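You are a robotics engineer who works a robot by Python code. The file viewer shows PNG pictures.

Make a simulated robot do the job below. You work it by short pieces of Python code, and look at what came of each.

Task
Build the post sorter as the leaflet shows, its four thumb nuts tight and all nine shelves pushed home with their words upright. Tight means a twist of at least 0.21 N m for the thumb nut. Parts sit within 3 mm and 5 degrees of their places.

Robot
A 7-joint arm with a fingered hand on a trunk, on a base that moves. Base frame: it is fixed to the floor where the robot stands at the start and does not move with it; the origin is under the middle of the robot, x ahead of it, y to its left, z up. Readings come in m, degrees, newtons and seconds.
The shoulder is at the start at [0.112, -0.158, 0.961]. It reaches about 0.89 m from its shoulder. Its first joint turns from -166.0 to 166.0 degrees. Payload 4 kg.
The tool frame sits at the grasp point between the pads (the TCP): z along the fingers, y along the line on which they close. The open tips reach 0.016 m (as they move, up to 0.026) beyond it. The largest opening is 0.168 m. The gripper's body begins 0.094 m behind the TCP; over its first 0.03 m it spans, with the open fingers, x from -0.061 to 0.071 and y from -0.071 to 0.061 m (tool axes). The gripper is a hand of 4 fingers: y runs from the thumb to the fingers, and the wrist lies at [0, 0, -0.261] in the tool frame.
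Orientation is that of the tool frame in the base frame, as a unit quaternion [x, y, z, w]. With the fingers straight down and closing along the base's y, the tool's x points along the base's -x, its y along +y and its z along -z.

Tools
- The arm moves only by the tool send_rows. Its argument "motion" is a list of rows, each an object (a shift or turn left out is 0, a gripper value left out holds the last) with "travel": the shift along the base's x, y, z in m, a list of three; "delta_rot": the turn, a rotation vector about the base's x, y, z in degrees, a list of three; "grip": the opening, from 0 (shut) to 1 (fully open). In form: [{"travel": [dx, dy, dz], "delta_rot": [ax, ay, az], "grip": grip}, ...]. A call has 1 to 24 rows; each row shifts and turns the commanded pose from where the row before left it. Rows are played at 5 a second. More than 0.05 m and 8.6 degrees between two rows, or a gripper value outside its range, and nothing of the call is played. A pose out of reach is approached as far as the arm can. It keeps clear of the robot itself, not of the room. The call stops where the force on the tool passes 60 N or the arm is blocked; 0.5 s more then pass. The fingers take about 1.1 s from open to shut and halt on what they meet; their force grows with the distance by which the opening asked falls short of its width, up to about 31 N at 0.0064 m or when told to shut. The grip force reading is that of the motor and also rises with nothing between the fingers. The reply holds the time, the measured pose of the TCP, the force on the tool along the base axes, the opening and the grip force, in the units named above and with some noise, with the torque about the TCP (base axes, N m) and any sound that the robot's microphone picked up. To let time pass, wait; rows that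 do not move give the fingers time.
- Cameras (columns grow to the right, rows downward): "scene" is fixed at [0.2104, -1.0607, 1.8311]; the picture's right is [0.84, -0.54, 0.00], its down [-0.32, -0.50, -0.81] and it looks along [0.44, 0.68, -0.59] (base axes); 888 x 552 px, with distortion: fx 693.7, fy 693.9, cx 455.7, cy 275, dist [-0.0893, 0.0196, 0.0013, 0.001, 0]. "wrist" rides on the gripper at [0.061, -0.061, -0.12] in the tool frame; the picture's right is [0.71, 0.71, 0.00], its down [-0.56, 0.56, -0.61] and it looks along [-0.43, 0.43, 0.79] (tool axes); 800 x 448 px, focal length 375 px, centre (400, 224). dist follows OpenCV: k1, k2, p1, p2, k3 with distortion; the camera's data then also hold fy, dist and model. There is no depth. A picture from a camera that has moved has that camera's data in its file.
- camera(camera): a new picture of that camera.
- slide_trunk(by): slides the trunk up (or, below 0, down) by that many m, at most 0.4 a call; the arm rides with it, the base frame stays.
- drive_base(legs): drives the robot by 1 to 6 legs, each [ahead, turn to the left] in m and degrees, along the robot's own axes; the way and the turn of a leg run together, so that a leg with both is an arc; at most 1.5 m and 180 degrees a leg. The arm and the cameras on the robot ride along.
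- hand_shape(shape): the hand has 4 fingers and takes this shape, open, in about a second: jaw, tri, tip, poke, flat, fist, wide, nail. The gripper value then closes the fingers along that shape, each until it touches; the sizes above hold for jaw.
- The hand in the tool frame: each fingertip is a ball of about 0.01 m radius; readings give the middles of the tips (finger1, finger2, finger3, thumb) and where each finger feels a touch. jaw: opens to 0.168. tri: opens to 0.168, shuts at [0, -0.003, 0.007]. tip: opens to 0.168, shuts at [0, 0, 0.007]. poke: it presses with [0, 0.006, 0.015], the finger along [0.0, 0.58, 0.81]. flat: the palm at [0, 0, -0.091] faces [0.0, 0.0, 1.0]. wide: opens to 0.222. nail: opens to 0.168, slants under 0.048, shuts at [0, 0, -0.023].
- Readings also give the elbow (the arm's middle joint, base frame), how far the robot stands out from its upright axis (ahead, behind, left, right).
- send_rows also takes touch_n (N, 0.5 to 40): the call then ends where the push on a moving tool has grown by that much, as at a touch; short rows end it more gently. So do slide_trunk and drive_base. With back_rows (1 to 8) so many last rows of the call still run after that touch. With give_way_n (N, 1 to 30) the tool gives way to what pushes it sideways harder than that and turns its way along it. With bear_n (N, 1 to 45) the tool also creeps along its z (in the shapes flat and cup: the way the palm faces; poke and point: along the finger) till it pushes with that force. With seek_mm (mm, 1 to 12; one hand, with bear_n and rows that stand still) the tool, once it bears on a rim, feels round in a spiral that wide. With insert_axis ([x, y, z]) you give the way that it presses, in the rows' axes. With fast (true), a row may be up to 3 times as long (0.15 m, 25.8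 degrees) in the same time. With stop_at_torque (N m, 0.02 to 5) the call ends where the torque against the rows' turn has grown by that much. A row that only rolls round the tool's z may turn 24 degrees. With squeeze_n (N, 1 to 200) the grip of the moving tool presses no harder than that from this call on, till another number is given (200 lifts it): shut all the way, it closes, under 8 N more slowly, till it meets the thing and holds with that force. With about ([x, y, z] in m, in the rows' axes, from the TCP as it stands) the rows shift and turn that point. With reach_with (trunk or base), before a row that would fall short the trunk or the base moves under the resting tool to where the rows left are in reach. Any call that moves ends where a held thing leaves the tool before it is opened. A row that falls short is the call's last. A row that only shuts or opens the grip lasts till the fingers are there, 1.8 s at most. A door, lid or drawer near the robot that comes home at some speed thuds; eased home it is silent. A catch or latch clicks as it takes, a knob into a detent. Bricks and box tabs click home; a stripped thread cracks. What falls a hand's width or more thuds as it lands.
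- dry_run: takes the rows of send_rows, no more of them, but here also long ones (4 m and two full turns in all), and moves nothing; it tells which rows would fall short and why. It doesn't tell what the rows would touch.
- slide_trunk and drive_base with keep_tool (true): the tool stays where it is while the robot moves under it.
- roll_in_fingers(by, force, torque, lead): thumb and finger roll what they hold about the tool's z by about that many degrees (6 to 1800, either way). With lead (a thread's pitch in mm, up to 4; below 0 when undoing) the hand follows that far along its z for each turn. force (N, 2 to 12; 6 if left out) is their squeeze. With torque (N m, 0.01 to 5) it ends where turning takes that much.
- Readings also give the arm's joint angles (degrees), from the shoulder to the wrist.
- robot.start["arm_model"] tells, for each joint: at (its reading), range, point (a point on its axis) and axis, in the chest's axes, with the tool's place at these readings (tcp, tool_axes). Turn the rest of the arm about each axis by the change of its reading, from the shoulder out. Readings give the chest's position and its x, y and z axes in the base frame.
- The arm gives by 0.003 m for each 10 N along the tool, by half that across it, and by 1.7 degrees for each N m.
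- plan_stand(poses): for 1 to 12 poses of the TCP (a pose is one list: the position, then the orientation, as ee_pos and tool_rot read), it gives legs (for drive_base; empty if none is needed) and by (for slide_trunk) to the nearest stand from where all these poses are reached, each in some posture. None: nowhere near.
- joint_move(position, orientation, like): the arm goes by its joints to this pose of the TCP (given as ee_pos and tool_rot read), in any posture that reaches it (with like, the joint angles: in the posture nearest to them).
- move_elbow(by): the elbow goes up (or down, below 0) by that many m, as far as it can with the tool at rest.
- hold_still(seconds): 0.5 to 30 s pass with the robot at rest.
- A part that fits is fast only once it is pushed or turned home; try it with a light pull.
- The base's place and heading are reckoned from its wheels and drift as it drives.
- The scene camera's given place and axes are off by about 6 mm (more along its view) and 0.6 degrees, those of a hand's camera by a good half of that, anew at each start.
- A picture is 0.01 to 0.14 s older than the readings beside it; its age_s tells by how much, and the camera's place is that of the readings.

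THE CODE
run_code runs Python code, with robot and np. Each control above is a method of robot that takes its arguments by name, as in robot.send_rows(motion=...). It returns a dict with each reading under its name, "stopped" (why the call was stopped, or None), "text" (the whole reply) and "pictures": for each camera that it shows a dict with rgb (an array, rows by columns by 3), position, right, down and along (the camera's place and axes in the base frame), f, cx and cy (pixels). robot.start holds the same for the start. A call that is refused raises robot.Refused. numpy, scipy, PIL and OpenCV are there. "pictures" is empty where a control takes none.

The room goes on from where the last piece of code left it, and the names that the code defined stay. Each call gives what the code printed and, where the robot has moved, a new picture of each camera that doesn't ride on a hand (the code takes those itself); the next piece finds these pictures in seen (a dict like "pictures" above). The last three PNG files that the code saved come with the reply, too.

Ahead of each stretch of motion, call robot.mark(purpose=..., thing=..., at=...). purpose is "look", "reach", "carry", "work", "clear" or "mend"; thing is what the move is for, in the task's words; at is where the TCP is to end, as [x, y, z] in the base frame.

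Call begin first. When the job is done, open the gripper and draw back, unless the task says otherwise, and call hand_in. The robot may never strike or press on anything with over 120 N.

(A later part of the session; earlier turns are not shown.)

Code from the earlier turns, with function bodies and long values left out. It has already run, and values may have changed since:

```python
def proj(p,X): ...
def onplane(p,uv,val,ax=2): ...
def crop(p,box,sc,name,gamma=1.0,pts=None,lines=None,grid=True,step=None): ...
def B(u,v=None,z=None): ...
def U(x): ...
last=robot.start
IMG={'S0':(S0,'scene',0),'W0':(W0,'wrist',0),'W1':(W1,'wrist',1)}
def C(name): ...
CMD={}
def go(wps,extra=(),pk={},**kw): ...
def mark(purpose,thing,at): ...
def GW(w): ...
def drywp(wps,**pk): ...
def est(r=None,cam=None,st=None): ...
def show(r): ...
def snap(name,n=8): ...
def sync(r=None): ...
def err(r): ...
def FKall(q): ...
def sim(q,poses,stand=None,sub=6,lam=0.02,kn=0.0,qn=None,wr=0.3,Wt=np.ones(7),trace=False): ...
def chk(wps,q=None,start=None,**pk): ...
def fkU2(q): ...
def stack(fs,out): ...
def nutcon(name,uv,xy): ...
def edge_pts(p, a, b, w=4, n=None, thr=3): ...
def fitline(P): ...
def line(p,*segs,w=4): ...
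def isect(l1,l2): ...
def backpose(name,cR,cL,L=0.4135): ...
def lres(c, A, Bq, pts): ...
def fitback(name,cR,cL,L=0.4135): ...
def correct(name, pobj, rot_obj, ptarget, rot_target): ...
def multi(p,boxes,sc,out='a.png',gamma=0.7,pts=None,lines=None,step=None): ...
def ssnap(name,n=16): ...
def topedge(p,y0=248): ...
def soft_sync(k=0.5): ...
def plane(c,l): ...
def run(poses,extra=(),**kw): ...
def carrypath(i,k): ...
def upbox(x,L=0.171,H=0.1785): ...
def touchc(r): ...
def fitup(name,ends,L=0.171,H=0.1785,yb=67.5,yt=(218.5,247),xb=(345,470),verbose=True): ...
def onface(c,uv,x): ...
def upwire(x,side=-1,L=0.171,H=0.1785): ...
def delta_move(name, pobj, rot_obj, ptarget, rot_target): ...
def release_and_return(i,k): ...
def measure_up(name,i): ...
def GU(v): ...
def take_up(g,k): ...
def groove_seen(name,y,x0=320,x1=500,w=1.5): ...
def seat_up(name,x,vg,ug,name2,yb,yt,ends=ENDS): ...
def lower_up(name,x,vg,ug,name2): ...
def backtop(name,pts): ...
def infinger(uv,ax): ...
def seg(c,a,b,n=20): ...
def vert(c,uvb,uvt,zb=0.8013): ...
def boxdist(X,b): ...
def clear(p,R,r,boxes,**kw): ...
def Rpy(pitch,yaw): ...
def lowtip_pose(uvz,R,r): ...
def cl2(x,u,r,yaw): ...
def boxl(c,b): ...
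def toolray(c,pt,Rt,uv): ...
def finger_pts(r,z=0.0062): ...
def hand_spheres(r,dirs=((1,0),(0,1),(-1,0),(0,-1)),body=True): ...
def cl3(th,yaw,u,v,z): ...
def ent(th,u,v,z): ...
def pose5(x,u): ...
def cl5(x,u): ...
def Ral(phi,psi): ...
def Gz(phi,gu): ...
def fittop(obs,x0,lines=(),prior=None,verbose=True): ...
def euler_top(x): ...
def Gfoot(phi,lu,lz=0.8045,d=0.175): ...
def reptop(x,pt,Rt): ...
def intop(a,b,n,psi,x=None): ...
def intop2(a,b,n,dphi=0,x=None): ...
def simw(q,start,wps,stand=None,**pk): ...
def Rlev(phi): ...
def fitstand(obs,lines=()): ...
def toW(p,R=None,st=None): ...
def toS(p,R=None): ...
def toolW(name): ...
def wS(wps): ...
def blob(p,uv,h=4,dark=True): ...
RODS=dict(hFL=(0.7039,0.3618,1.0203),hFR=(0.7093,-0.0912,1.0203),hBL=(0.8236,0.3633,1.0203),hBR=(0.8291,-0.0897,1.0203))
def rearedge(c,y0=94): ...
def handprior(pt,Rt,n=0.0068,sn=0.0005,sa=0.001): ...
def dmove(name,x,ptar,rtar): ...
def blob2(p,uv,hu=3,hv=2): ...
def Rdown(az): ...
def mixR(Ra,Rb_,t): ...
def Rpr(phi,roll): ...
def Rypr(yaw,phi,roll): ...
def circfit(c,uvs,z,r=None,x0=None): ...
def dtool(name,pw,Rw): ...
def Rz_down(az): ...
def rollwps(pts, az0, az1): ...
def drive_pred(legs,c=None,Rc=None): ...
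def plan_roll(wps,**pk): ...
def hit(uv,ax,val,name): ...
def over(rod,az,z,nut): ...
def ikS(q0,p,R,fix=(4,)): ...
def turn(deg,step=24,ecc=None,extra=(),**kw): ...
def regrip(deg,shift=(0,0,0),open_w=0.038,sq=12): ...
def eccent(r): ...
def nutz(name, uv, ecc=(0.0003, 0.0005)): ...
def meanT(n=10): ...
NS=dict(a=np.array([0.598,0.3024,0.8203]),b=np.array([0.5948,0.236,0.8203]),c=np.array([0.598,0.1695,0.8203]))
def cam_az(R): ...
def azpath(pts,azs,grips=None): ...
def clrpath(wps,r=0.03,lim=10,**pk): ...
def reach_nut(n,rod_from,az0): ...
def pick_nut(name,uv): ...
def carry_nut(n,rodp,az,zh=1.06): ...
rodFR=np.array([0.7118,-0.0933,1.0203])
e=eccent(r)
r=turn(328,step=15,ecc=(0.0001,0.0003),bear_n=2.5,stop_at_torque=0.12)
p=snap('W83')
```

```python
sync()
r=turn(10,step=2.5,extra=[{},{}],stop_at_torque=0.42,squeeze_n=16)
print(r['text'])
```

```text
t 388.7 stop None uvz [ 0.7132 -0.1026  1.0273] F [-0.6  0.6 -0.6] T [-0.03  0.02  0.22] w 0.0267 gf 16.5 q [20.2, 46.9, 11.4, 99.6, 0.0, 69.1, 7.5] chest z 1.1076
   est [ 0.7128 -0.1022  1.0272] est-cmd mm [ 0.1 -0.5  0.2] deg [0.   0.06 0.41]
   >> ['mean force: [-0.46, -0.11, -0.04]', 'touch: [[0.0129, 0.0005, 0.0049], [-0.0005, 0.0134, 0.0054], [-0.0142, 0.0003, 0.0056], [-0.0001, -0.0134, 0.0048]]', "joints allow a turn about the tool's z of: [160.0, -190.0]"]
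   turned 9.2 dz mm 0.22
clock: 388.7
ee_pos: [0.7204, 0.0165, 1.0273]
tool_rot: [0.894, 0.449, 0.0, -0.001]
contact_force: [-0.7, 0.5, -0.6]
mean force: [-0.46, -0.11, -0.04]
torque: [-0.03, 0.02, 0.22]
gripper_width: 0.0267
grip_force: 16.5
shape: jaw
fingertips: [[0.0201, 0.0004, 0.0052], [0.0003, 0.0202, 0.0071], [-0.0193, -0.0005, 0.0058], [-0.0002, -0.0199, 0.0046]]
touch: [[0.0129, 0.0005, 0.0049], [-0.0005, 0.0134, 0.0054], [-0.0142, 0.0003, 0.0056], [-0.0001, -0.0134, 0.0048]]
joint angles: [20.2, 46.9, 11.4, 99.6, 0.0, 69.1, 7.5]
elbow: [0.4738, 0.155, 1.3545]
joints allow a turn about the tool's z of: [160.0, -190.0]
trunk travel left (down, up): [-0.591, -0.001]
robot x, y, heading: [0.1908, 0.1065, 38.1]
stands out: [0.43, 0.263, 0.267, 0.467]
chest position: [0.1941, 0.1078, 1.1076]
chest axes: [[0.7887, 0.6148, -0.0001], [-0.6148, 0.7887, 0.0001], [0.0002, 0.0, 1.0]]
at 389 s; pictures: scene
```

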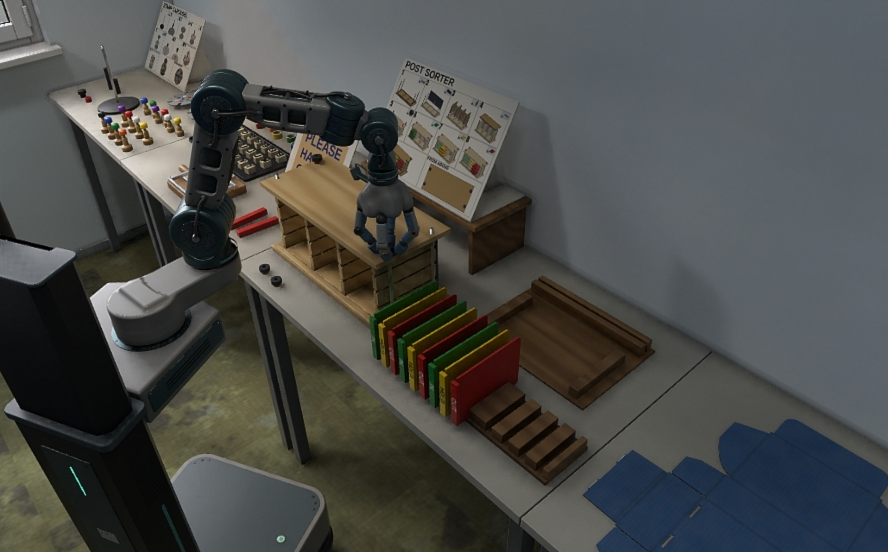

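```python
r=turn(6,step=2,extra=[{},{}],stop_at_torque=0.2,squeeze_n=18)
p=snap('W84');crop(p,(300,90,520,270),5,'b.png',0.6)
```

```text
t 390.6 stop None uvz [ 0.7133 -0.103   1.0273] F [0.9 2.4 0.4] T [0.03 0.02 0.38] w 0.0267 gf 18.0 q [19.8, 47.5, 11.7, 99.2, -0.1, 69.3, 13.1] chest z 1.1076
   est [ 0.7128 -0.1025  1.0272] est-cmd mm [ 0.2 -0.8  0.2] deg [0.04 0.14 0.71]
   >> ['mean force: [0.74, 2.38, 0.07]', 'touch: [[0.014, 0.0, 0.0054], [-0.0001, 0.0141, 0.0068], [-0.014, -0.0003, 0.0046], [-0.0003, -0.0143, 0.0046]]', "joints allow a turn about the tool's z of: [160.0, -200.0]"]
   turned 5.6 dz mm 0.02
at 391 s; pictures: scene, b.png
```

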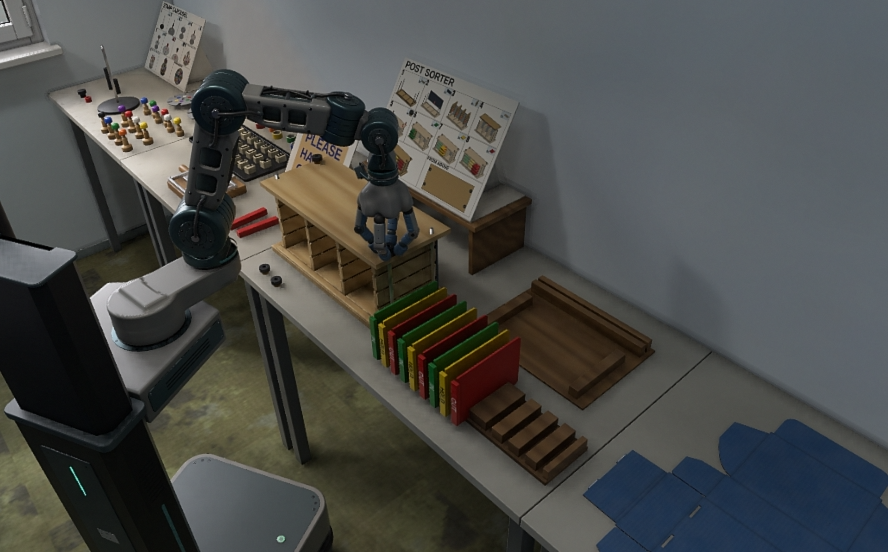

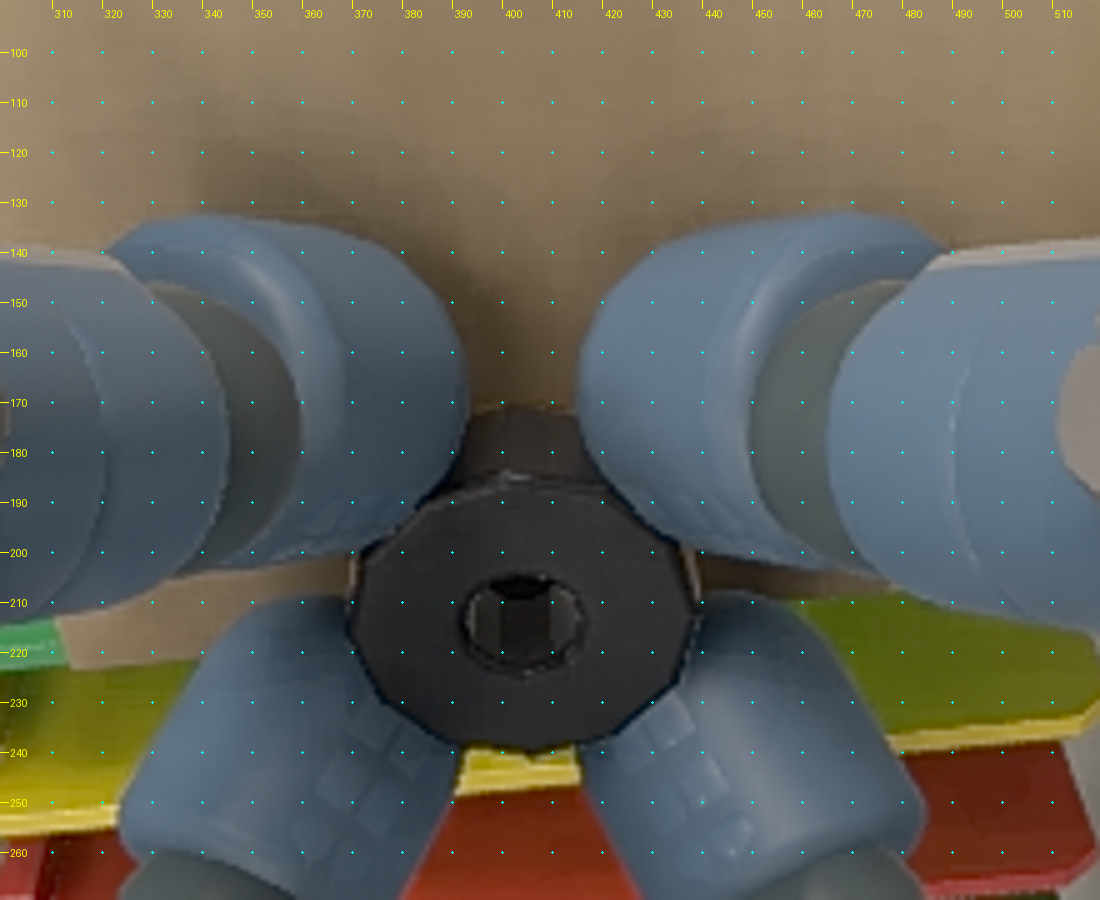

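```python
az0=cam_az(toW(CMD['p'],CMD['R'])[1]);print(az0)
wps=reach_nut(NS['b'],rodFR,az0)
q=chk(wps);drywp(wps);clrpath(wps,r=0.032,lim=12)
```

```text
83.14799759511818
rows 16 end [-21.  50.  12. 146.  -0.  21.  45.] err 0.0 
  min [-21.  47. -21.  98.  -0.  21.  14.] max [ 20.  53.  12. 147.  -0.  73.  45.]
every row is in reach
at 391 s; pictures: scene
```

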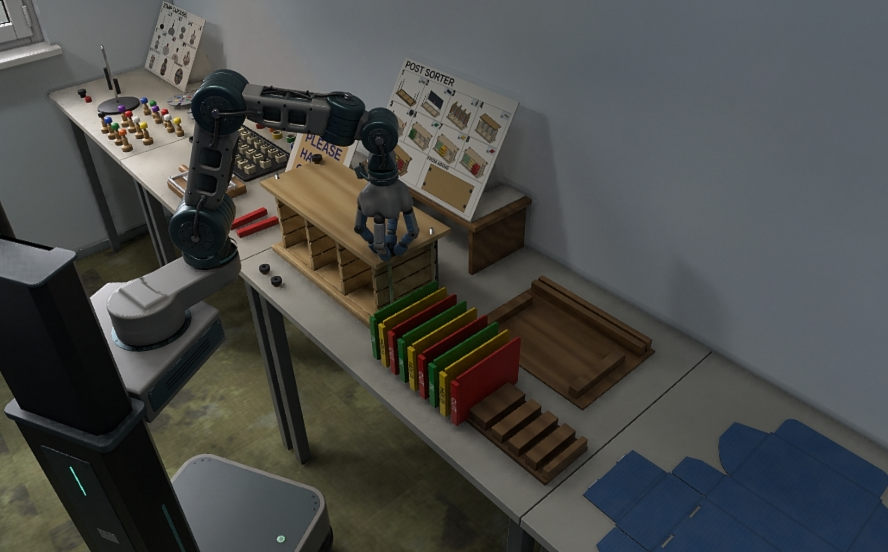

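```python
mark('clear','thumb nut',wps[0][0])
r=robot.send_rows(motion=[{'grip':GW(0.044)}]);show(r);CMD['g']=GW(0.044);print(r['fingertips'])
mark('reach','thumb nut',wps[-1][0])
r=go(wps,pk=dict(acc=3.0))
p=snap('W85');c=C('W85')
crop(p,(320,120,500,270),6,'b.png',0.6,pts=[proj(c,np.r_[NS['b'][:2],0.8203])]);print(proj(c,np.r_[NS['b'][:2],0.8203]))
```

```text
t 392.5 stop None uvz [ 0.7123 -0.103   1.0273] F [-1.1 -1.2 -0.1] T [-0.   -0.01  0.01] w 0.0434 gf 0.1 q [19.8, 47.6, 11.8, 99.1, 0.0, 69.4, 13.7] chest z 1.1076
[[0.0314, 0.0004, 0.0071], [0.0006, 0.0307, 0.0075], [-0.0308, 0.0005, 0.0065], [-0.0002, -0.031, 0.0073]]
t 397.1 stop None uvz [0.6003 0.2288 0.8442] F [ 0.   0.3 -0.4] T [-0.01 -0.02 -0.02] w 0.0433 gf 0.1 q [-37.9, 72.1, 17.1, 136.2, -0.1, 26.7, 39.4] chest z 1.1014
   est [0.5997 0.2287 0.8421] est-cmd mm [0.7 1.  1.1] deg [ 0.06 -0.06  0.02]
   >> ["joints allow a turn about the tool's z of: [130.0, -210.0]"]
[404.1791 183.4484]
at 397 s; pictures: scene, b.png
```

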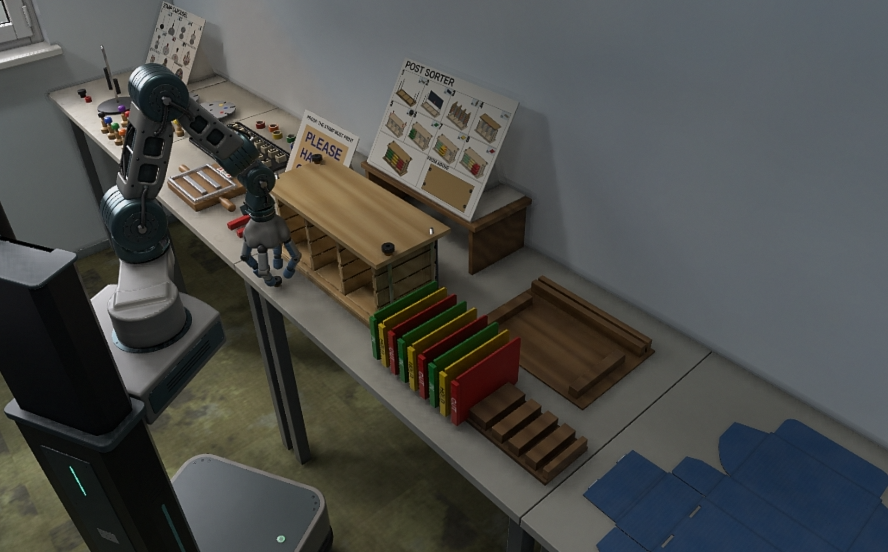

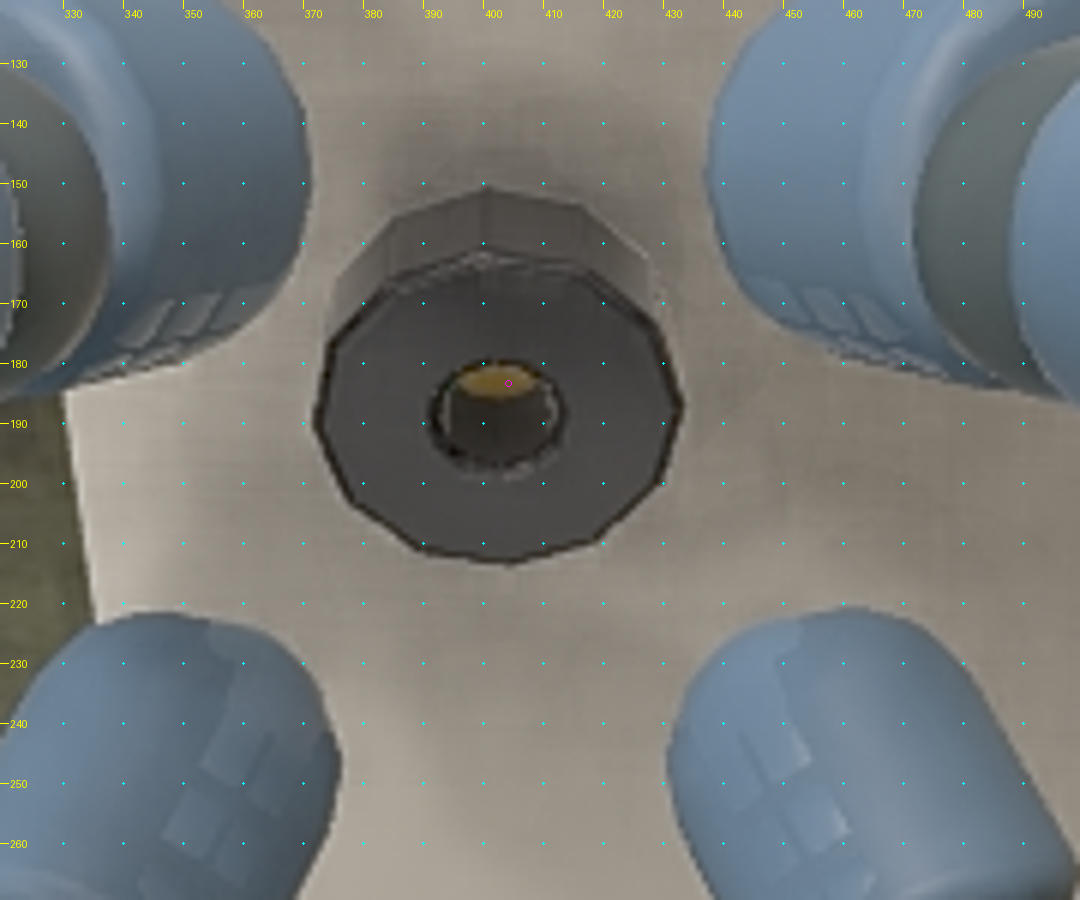

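```python
mark('reach','thumb nut',toS(np.r_[NS['b'][:2],0.822]))
n=pick_nut('W85',(402.4,188.5))
rodBR=np.array(RODS['hBR'])+(rodFR-np.array(RODS['hFR']));print(rodBR)
for az in (262,268):
    wps=carry_nut(n,rodBR,az,zh=1.058);q=chk(wps);drywp(wps)
clrpath(wps,r=0.021,lim=12)
```

```text
nut [0.5941 0.2334 0.8203]
t 398.5 stop None uvz [0.5979 0.2239 0.8217] F [ 0.   0.1 -0.5] T [ 0.02  0.01 -0.02] w 0.0386 gf 0.0 q [-37.2, 72.2, 21.1, 136.6, -0.1, 22.2, 38.6] chest z 1.1014
   est [0.5985 0.2242 0.8211] est-cmd mm [-0.1 -0.1 -0.1] deg [ 0.09 -0.2  -0.  ]
   >> ["joints allow a turn about the tool's z of: [130.0, -210.0]"]
t 399.9 stop None uvz [0.5981 0.2241 0.8217] F [-0.6  0.3  0.3] T [ 0.01 -0.01  0.02] w 0.0237 gf 10.0 q [-37.2, 72.2, 21.1, 136.6, -0.1, 22.2, 38.6] chest z 1.1014
   est [0.5985 0.2242 0.8211] est-cmd mm [-0.  -0.  -0.1] deg [ 0.09 -0.21 -0.  ]
[[0.0137, 0.0002, 0.0066], [0.0, 0.0137, 0.0056], [-0.0125, -0.0001, 0.0073], [-0.0003, -0.0147, 0.0062]]
[ 0.8316 -0.0918  1.0203]
rows 26 end [  23.   34.   33.   60.   -0.   87. -155.] err 0.0 
  min [ -38.   34.  -14.   60.   -0.   25. -155.] max [ 23.  73.  33. 138.   0.  87.  39.]
every row is in reach
rows 27 end [  23.   34.   33.   60.   -0.   86. -161.] err 0.0 
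  min [ -38.   34.  -15.   60.   -0.   25. -161.] max [ 23.  73.  33. 138.   0.  86.  39.]
every row is in reach
at 400 s; pictures: scene
```

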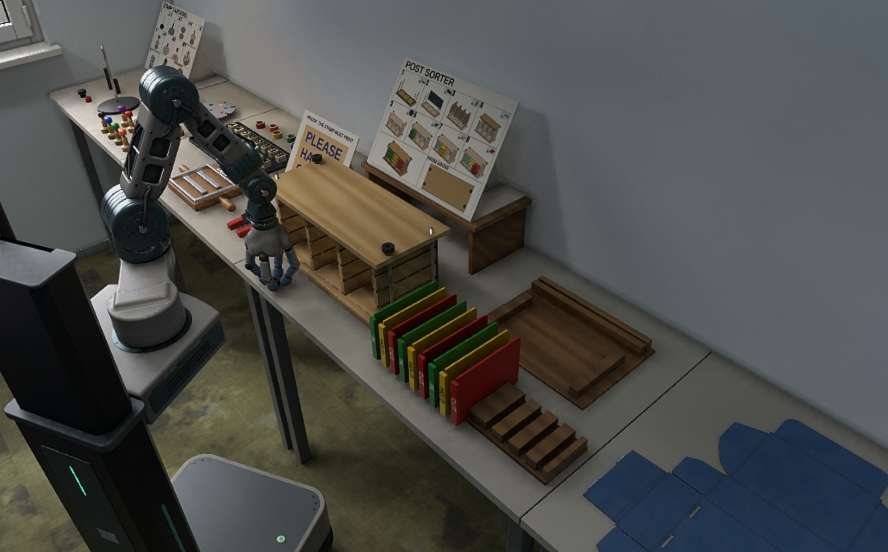

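```python
wps=carry_nut(n,rodBR+[0,0.005,0],266,zh=1.054);wps[-1]=(wps[-1][0]-[0,0,0.004],)+tuple(wps[-1][1:])
q=chk(wps)
mark('carry','thumb nut',wps[-1][0])
r=go(wps,pk=dict(w=8.3))
p=snap('W86');c=C('W86')
crop(p,(340,120,480,260),6,'b.png',0.6,pts=[proj(c,rodBR)]);print(proj(c,rodBR))
```

```text
rows 26 end [  22.   35.   33.   62.   -0.   85. -159.] err 0.0 
  min [ -38.   35.  -14.   62.   -0.   25. -159.] max [ 22.  73.  33. 138.   0.  85.  39.]
t 405.1 stop None uvz [ 0.8319 -0.0997  1.0508] F [-0.8 -0.5 -1. ] T [-0.02  0.02 -0.05] w 0.0237 gf 10.0 q [22.4, 34.5, 33.0, 62.3, 0.6, 84.7, -159.3] chest z 1.1006
   est [ 0.832  -0.0998  1.0504] est-cmd mm [-0.7 -1.8  0.4] deg [-0.09  0.06 -0.01]
   >> ['touch: [[0.0141, -0.0003, 0.0067], [-0.0001, 0.0141, 0.0062], [-0.0131, 0.0005, 0.0068], [-0.0002, -0.0135, 0.0059]]', "joints allow a turn about the tool's z of: [360.0, -10.0]"]
[400.7846 166.0138]
at 405 s; pictures: scene, b.png
```

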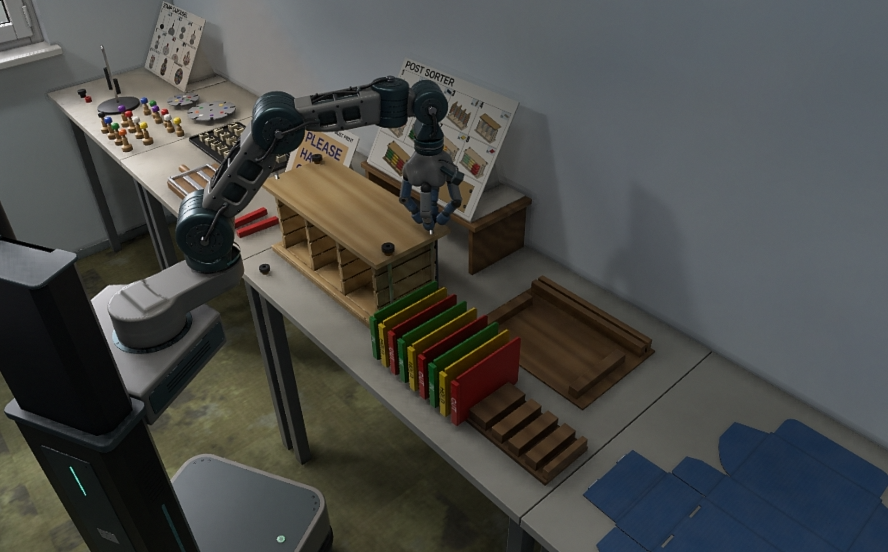

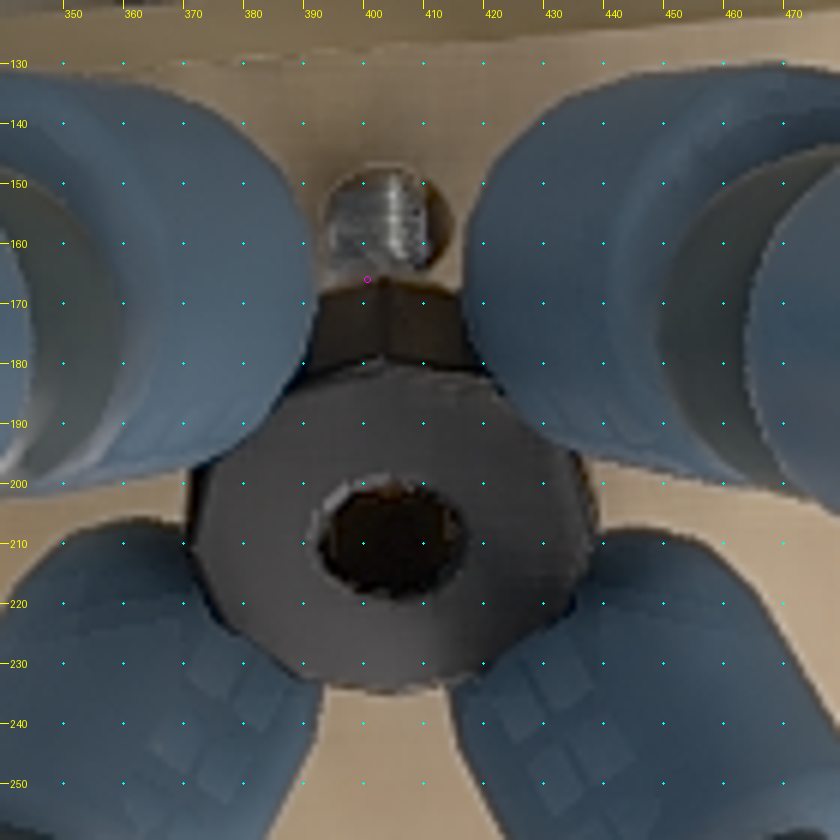

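```python
crop(p,(385,138,425,178),20,'b.png',0.6,step=5)
for z in (1.008,1.0095): print(onplane(c,(404.2,156),z),onplane(c,(402,155.8),z))
print(onplane(c,(402,168),1.0203))
print(hit((404.5,209.2),2,0.0015,'W86'),toolW('W86')[0])
# compare with FR rod in W75: hole and tip
print(onplane(C('W75'),(392.5,125.3),1.0095),onplane(C('W75'),(388.7,137.5),1.0203))
print('BR rod in W75',onplane(C('W75'),(119,209),1.0203))
crop(IMG['W75'][0],(100,175,160,225),14,'a.png',0.7,step=5)
```

```text
[ 0.83   -0.0903  1.008 ] [ 0.8311 -0.0904  1.008 ]
[ 0.83   -0.091   1.0095] [ 0.831  -0.0912  1.0095]
[ 0.8311 -0.0907  1.0203]
[-0.0001  0.0004  0.0015] [ 0.8307 -0.0886  1.0503]
[ 0.7106 -0.0924  1.0095] [ 0.7118 -0.0926  1.0203]
BR rod in W75 [ 0.8314 -0.0914  1.0203]
at 405 s; pictures: b.png, a.png
```

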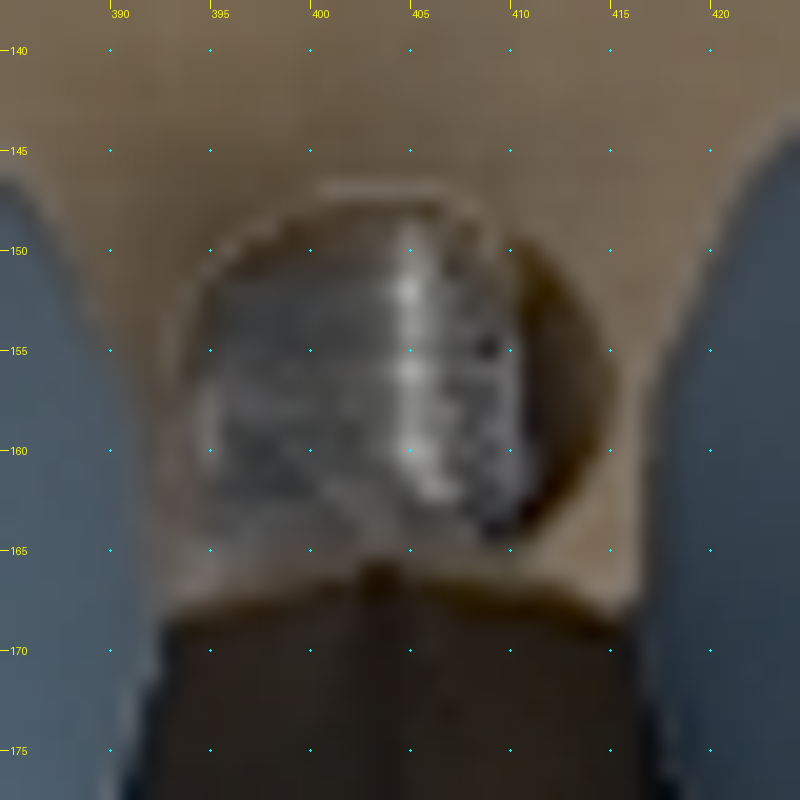

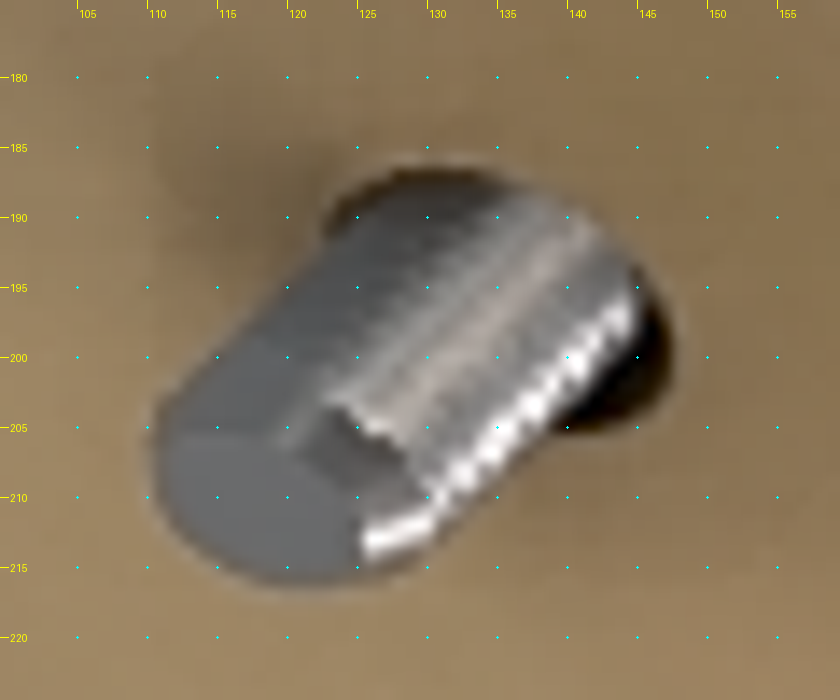

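```python
NUT=np.array([-0.0001,0.0003,0.0015]);rodBR=np.array([0.8311,-0.0910,1.0203])
pw,Rw=over(rodBR,266,1.046,NUT);pa,Ra=dtool('W86',pw,Rw)
pw,Rw=over(rodBR,266,1.036,NUT);pb,Rb=dtool('W86',pw,Rw)
mark('carry','thumb nut',pb)
r=go([(pa,Ra),(pb,Rb)],pk=dict(v=0.004,acc=1.0,blend=0.002),touch_n=2.5)
p=snap('W87');crop(p,(340,120,480,260),6,'b.png',0.6)
```

```text
t 407.0 stop stopped in row 5: the force on the tool changed by as much as was asked; the commanded pose now lies on the row's line, as far along as the tool got uvz [ 0.833  -0.1014  1.0353] F [ 1.9 -0.8 -1.2] T [ 0.02 -0.02  0.03] w 0.0237 gf 9.9 q [21.8, 35.4, 33.4, 64.4, 0.2, 82.0, -159.2] chest z 1.1006
   est [ 0.8331 -0.1011  1.0359] est-cmd mm [-0.1 -0.3  0. ] deg [-0.11 -0.07 -0.1 ]
   >> ['touch: [[0.014, 0.0006, 0.0072], [0.0, 0.0125, 0.0054], [-0.0126, 0.0002, 0.0067], [0.0005, -0.0141, 0.0059]]', "joints allow a turn about the tool's z of: [360.0, -10.0]"]
at 407 s; pictures: scene, b.png
```

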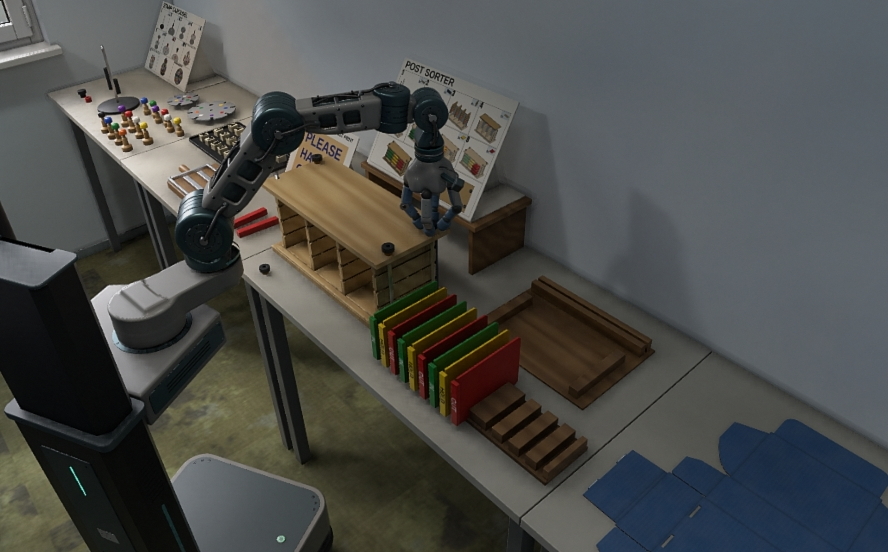

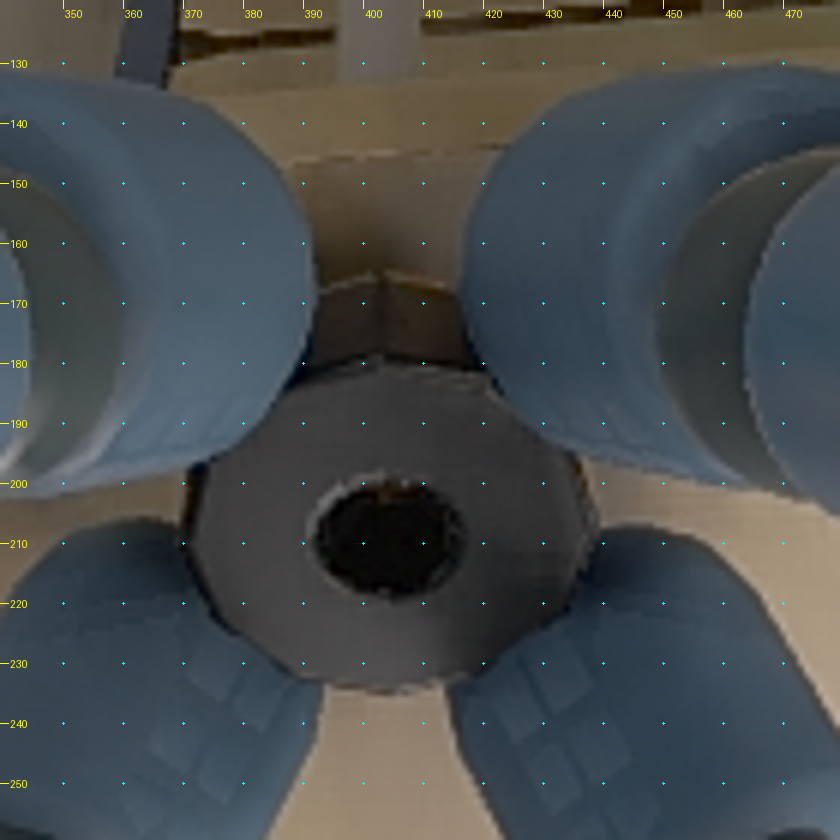

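```python
mark('work','thumb nut',CMD['p']-[0,0,0.007])
r=turn(322,step=21.5,ecc=NUT,bear_n=3,stop_at_torque=0.12,squeeze_n=11)
p=snap('W88');crop(p,(300,90,520,270),5,'b.png',0.6)
```

```text
t 410.5 stop None uvz [ 0.8324 -0.101   1.0337] F [ 0.9 -0.7  2.6] T [ 0.01 -0.    0.02] w 0.024 gf 11.1 q [9.7, 45.6, 45.6, 44.4, 34.8, 90.0, 130.2] chest z 1.1006
   est [ 0.8326 -0.1008  1.0339] est-cmd mm [-0.7 -0.2  0. ] deg [-0.06  0.07 -0.19]
   >> ['touch: [[0.014, 0.0006, 0.0066], [0.0001, 0.013, 0.0055], [-0.0129, 0.0002, 0.0073], [0.0005, -0.0139, 0.0062]]', "joints allow a turn about the tool's z of: [70.0, -360.0]"]
   turned 289.4 dz mm -1.93
at 410 s; pictures: scene, b.png
```

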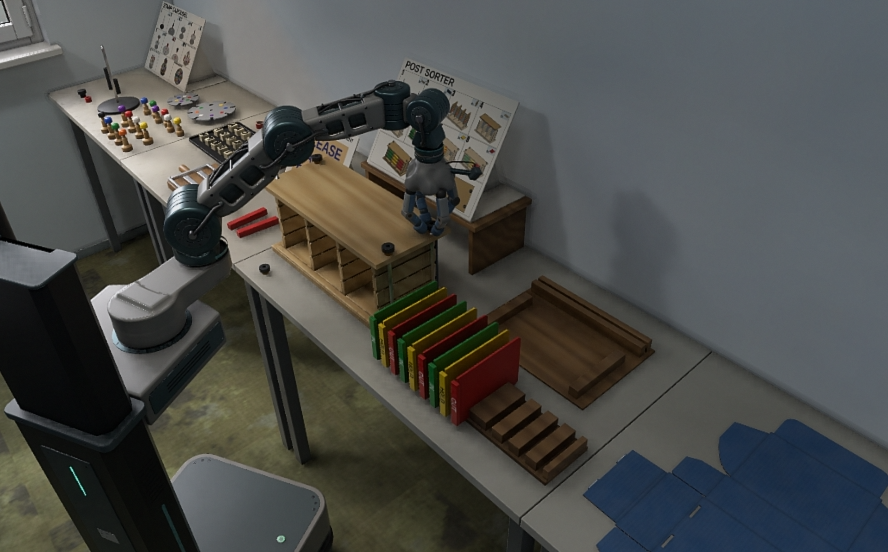

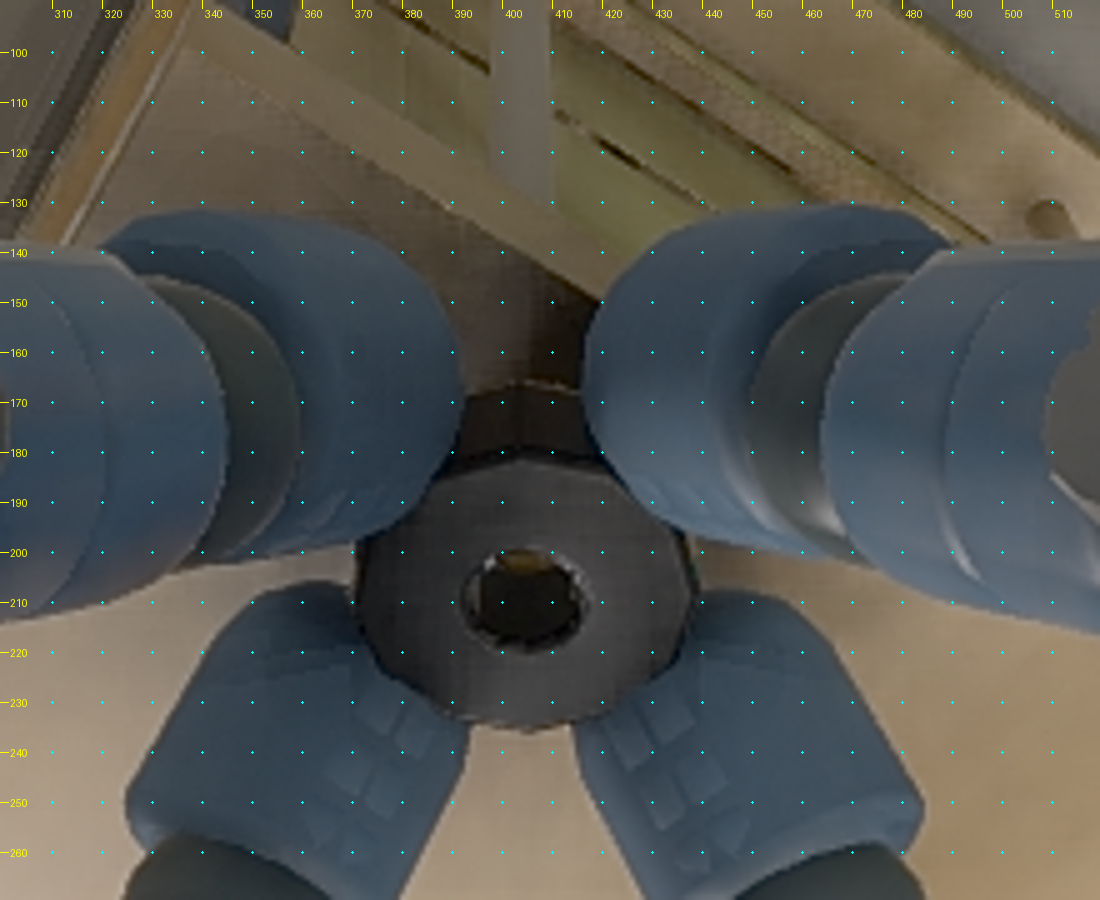

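```python
z=CMD['R'][:,2]
for deg in (-330,-360):
    n_=int(np.ceil(abs(deg)/24));print(robot.dry_run(motion=[{'delta_rot':B(z*deg/n_).tolist()}]*n_)['text'].split('\nfingertips')[0])
print(last['elbow'],U(last['elbow']))
```

```text
every row is in reach
every row is in reach
[0.5896, 0.1601, 1.2587] [0.6079 0.0606 1.2587]
at 410 s; pictures: scene
```

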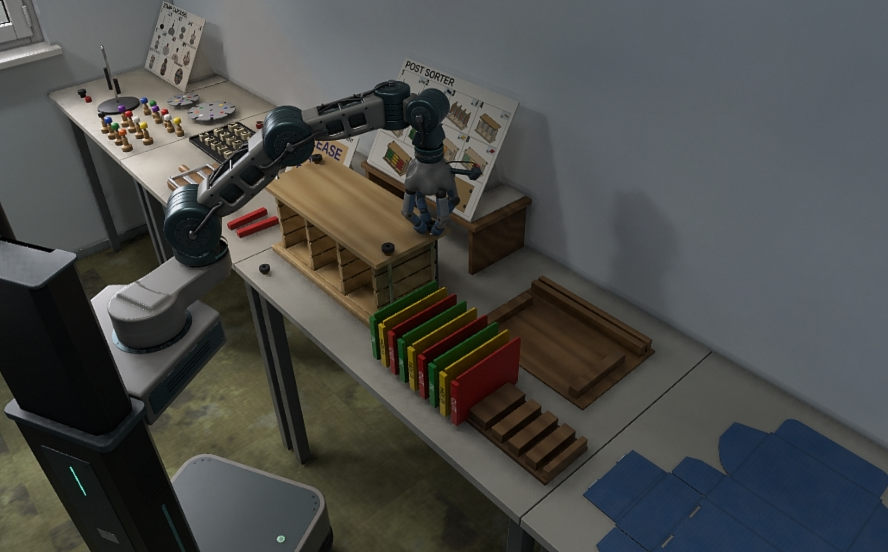

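```python
r=regrip(-328,shift=(0,0,0.0012),sq=11);e=eccent(r);print(e)
p=snap('W89');crop(p,(300,90,520,270),5,'a.png',0.6)
CMD['p'][2]=est()[0][2]
if not r['stopped'] and np.linalg.norm(U(r['contact_force']))<4:
    r=turn(328,step=22,ecc=(0.0001,0.0003),bear_n=2.5,stop_at_torque=0.12)
    p=snap('W90');crop(p,(300,90,520,270),5,'b.png',0.6)
```

```text
t 416.2 stop None uvz [ 0.8317 -0.1014  1.033 ] F [-1.   0.1  0.4] T [-0.03  0.    0.02] w 0.026 gf 7.9 q [27.8, 36.7, 46.0, 44.2, -71.1, 90.0, -101.4] chest z 1.1029
   est [ 0.8319 -0.1014  1.0323] est-cmd mm [-1.5 -0.8 -2.8] deg [0.02 0.27 0.2 ]
   touch [[0.0136, 0.0002, 0.007], [0.0003, 0.0126, 0.0063], [-0.0136, -0.0001, 0.0057], [-0.0004, -0.0141, 0.0058]]
[ 0.     -0.0007]
t 419.7 stop None uvz [ 0.8324 -0.1022  1.0312] F [-0.3 -2.5  1.9] T [-0.05  0.02 -0.01] w 0.0263 gf 11.1 q [19.9, 29.8, 47.4, 42.2, 64.8, 90.2, 106.2] chest z 1.1029
   est [ 0.8323 -0.102   1.03  ] est-cmd mm [-1.1 -1.5  0. ] deg [-0.03 -0.32 -0.56]
   >> ['touch: [[0.0125, 0.0003, 0.0062], [0.0005, 0.0137, 0.0065], [-0.014, -0.0004, 0.0059], [0.0002, -0.0144, 0.0053]]', "joints allow a turn about the tool's z of: [70.0, -360.0]"]
   turned 207.6 dz mm -2.34
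at 420 s; pictures: scene, a.png, b.png
```

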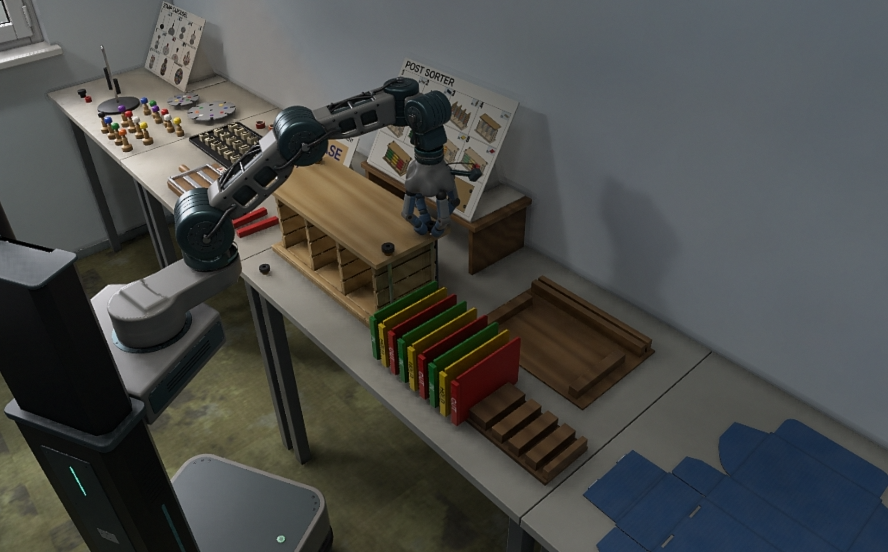

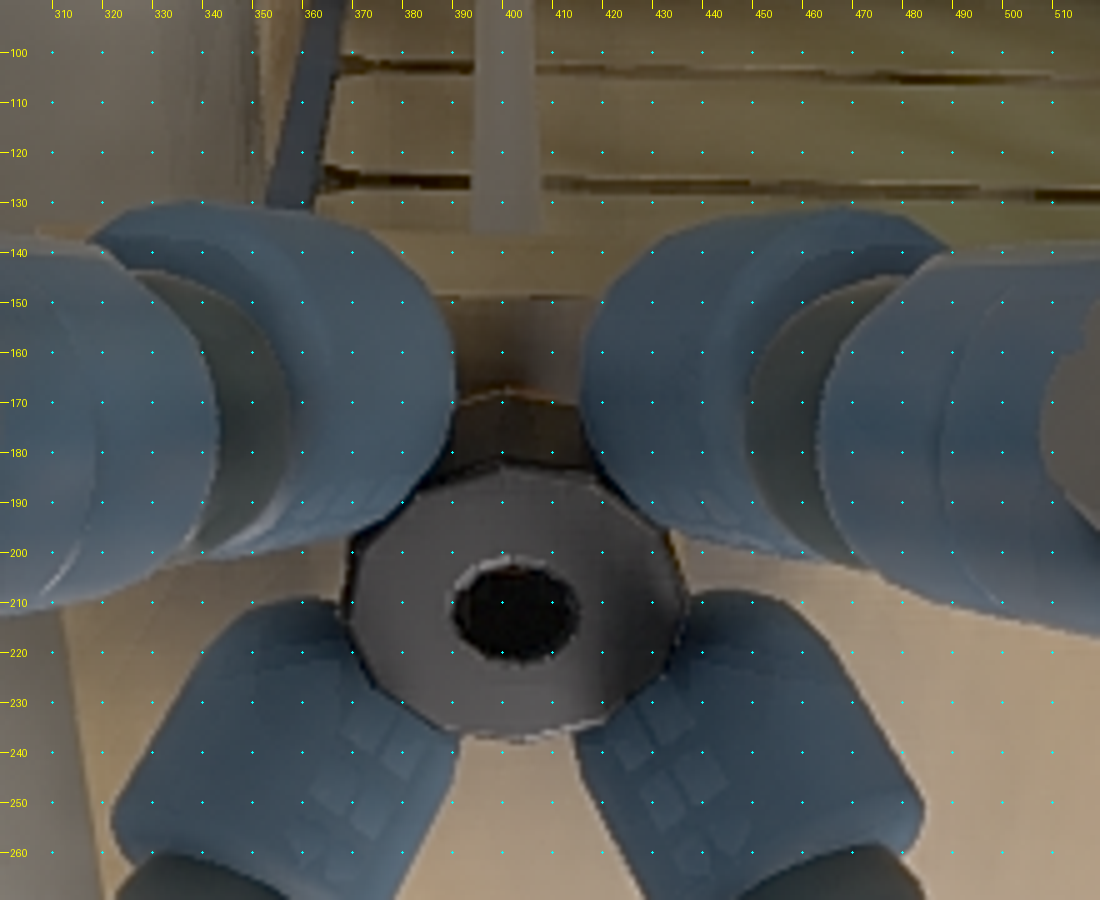

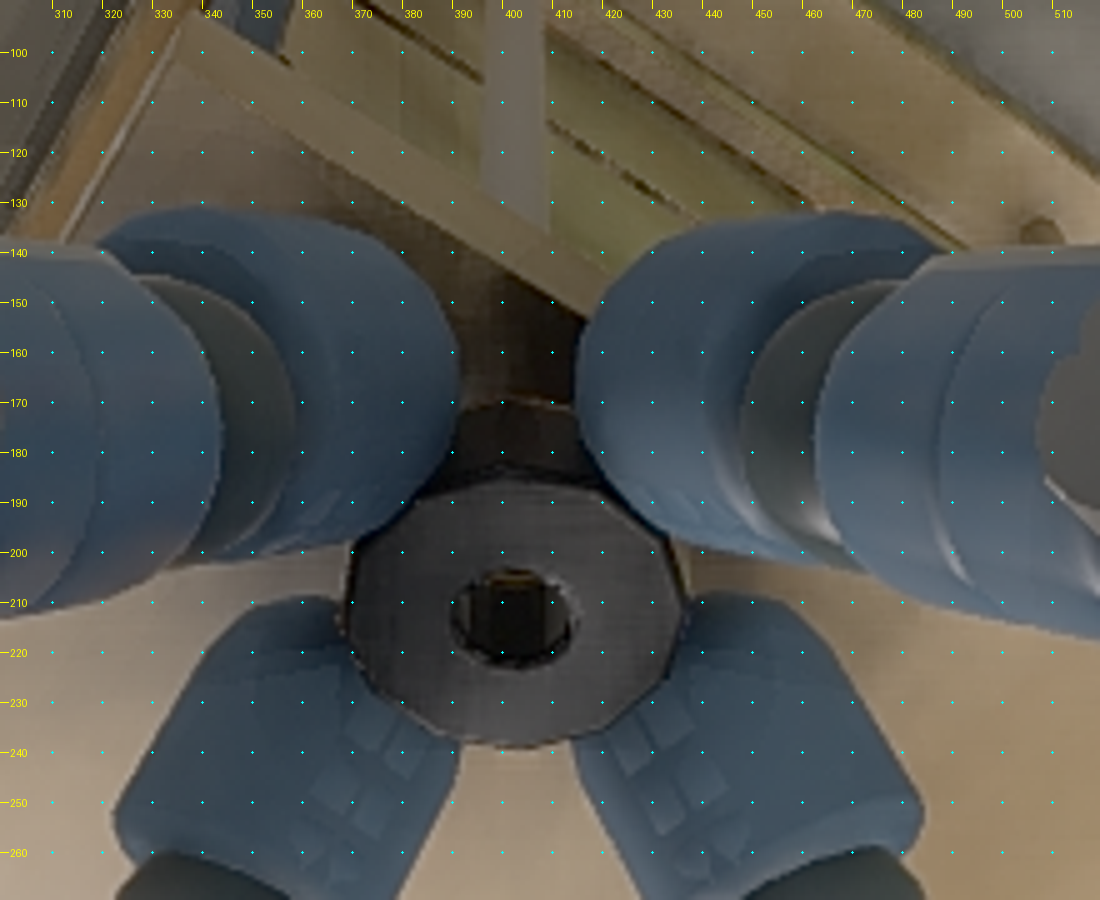

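```python
for k in range(2):
    r=regrip(-328,shift=(0,0,0.0022),sq=11);e=eccent(r);print(e)
    CMD['p'][2]=est()[0][2]
    if r['stopped'] or np.linalg.norm(U(r['contact_force']))>4: break
    r=turn(328,step=22,ecc=(0.0,0.0),bear_n=2.5,stop_at_torque=0.12)
    if r['stopped']: sync();break
p=snap('W91');crop(p,(300,90,520,270),5,'b.png',0.6)
```

```text
t 425.1 stop None uvz [ 0.8334 -0.1022  1.0309] F [-0.6  0.6 -0.7] T [0.04 0.02 0.  ] w 0.0223 gf 10.9 q [26.6, 38.3, 46.1, 44.1, -69.4, 89.7, -103.3] chest z 1.1011
   est [ 0.8332 -0.1021  1.0318] est-cmd mm [-0.2 -1.7 -0.3] deg [ 0.23 -0.05 -0.08]
   touch [[0.0135, -0.001, 0.0058], [0.0002, 0.0132, 0.0071], [-0.0138, -0.0001, 0.0062], [0.0, -0.0133, 0.0072]]
[-0.0001 -0.    ]
t 428.6 stop None uvz [ 0.833  -0.1024  1.0303] F [2.6 0.9 3.3] T [-0.03 -0.01  0.04] w 0.0222 gf 11.1 q [17.7, 33.1, 47.2, 42.5, 58.9, 90.3, 110.9] chest z 1.1011
   est [ 0.8331 -0.102   1.0304] est-cmd mm [-0.2 -1.6  0. ] deg [ 0.09 -0.14 -0.51]
   >> ['touch: [[0.0135, 0.0002, 0.0058], [-0.0002, 0.0141, 0.0073], [-0.0137, 0.0005, 0.0062], [-0.0001, -0.0129, 0.0061]]', "joints allow a turn about the tool's z of: [70.0, -360.0]"]
   turned 214.2 dz mm -1.44
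t 434.0 stop None uvz [ 0.8319 -0.1027  1.0298] F [0.6 0.6 0. ] T [0.   0.01 0.  ] w 0.0241 gf 8.3 q [24.9, 40.2, 46.2, 43.9, -67.3, 90.1, -105.6] chest z 1.1007
   est [ 0.8323 -0.1024  1.0308] est-cmd mm [-1.1 -2.  -1.8] deg [-0.06  0.33 -0.03]
   touch [[0.0124, 0.0013, 0.0059], [-0.0013, 0.0146, 0.006], [-0.0143, -0.0017, 0.0055], [0.0011, -0.0128, 0.0064]]
[-0.001   0.0009]
t 437.4 stop None uvz [ 0.8323 -0.1021  1.028 ] F [1.  0.  2.8] T [0.01 0.01 0.03] w 0.0247 gf 11.1 q [20.0, 29.7, 47.4, 42.2, 64.3, 90.2, 106.7] chest z 1.1008
   est [ 0.8326 -0.1021  1.0286] est-cmd mm [-0.8 -1.6  0. ] deg [-0.02 -0.24 -0.64]
   >> ['touch: [[0.0136, 0.0005, 0.0057], [-0.0005, 0.014, 0.0068], [-0.0138, 0.0009, 0.0064], [-0.0001, -0.0139, 0.0058]]', "joints allow a turn about the tool's z of: [70.0, -360.0]"]
   turned 212.3 dz mm -2.17
at 437 s; pictures: scene, b.png
```

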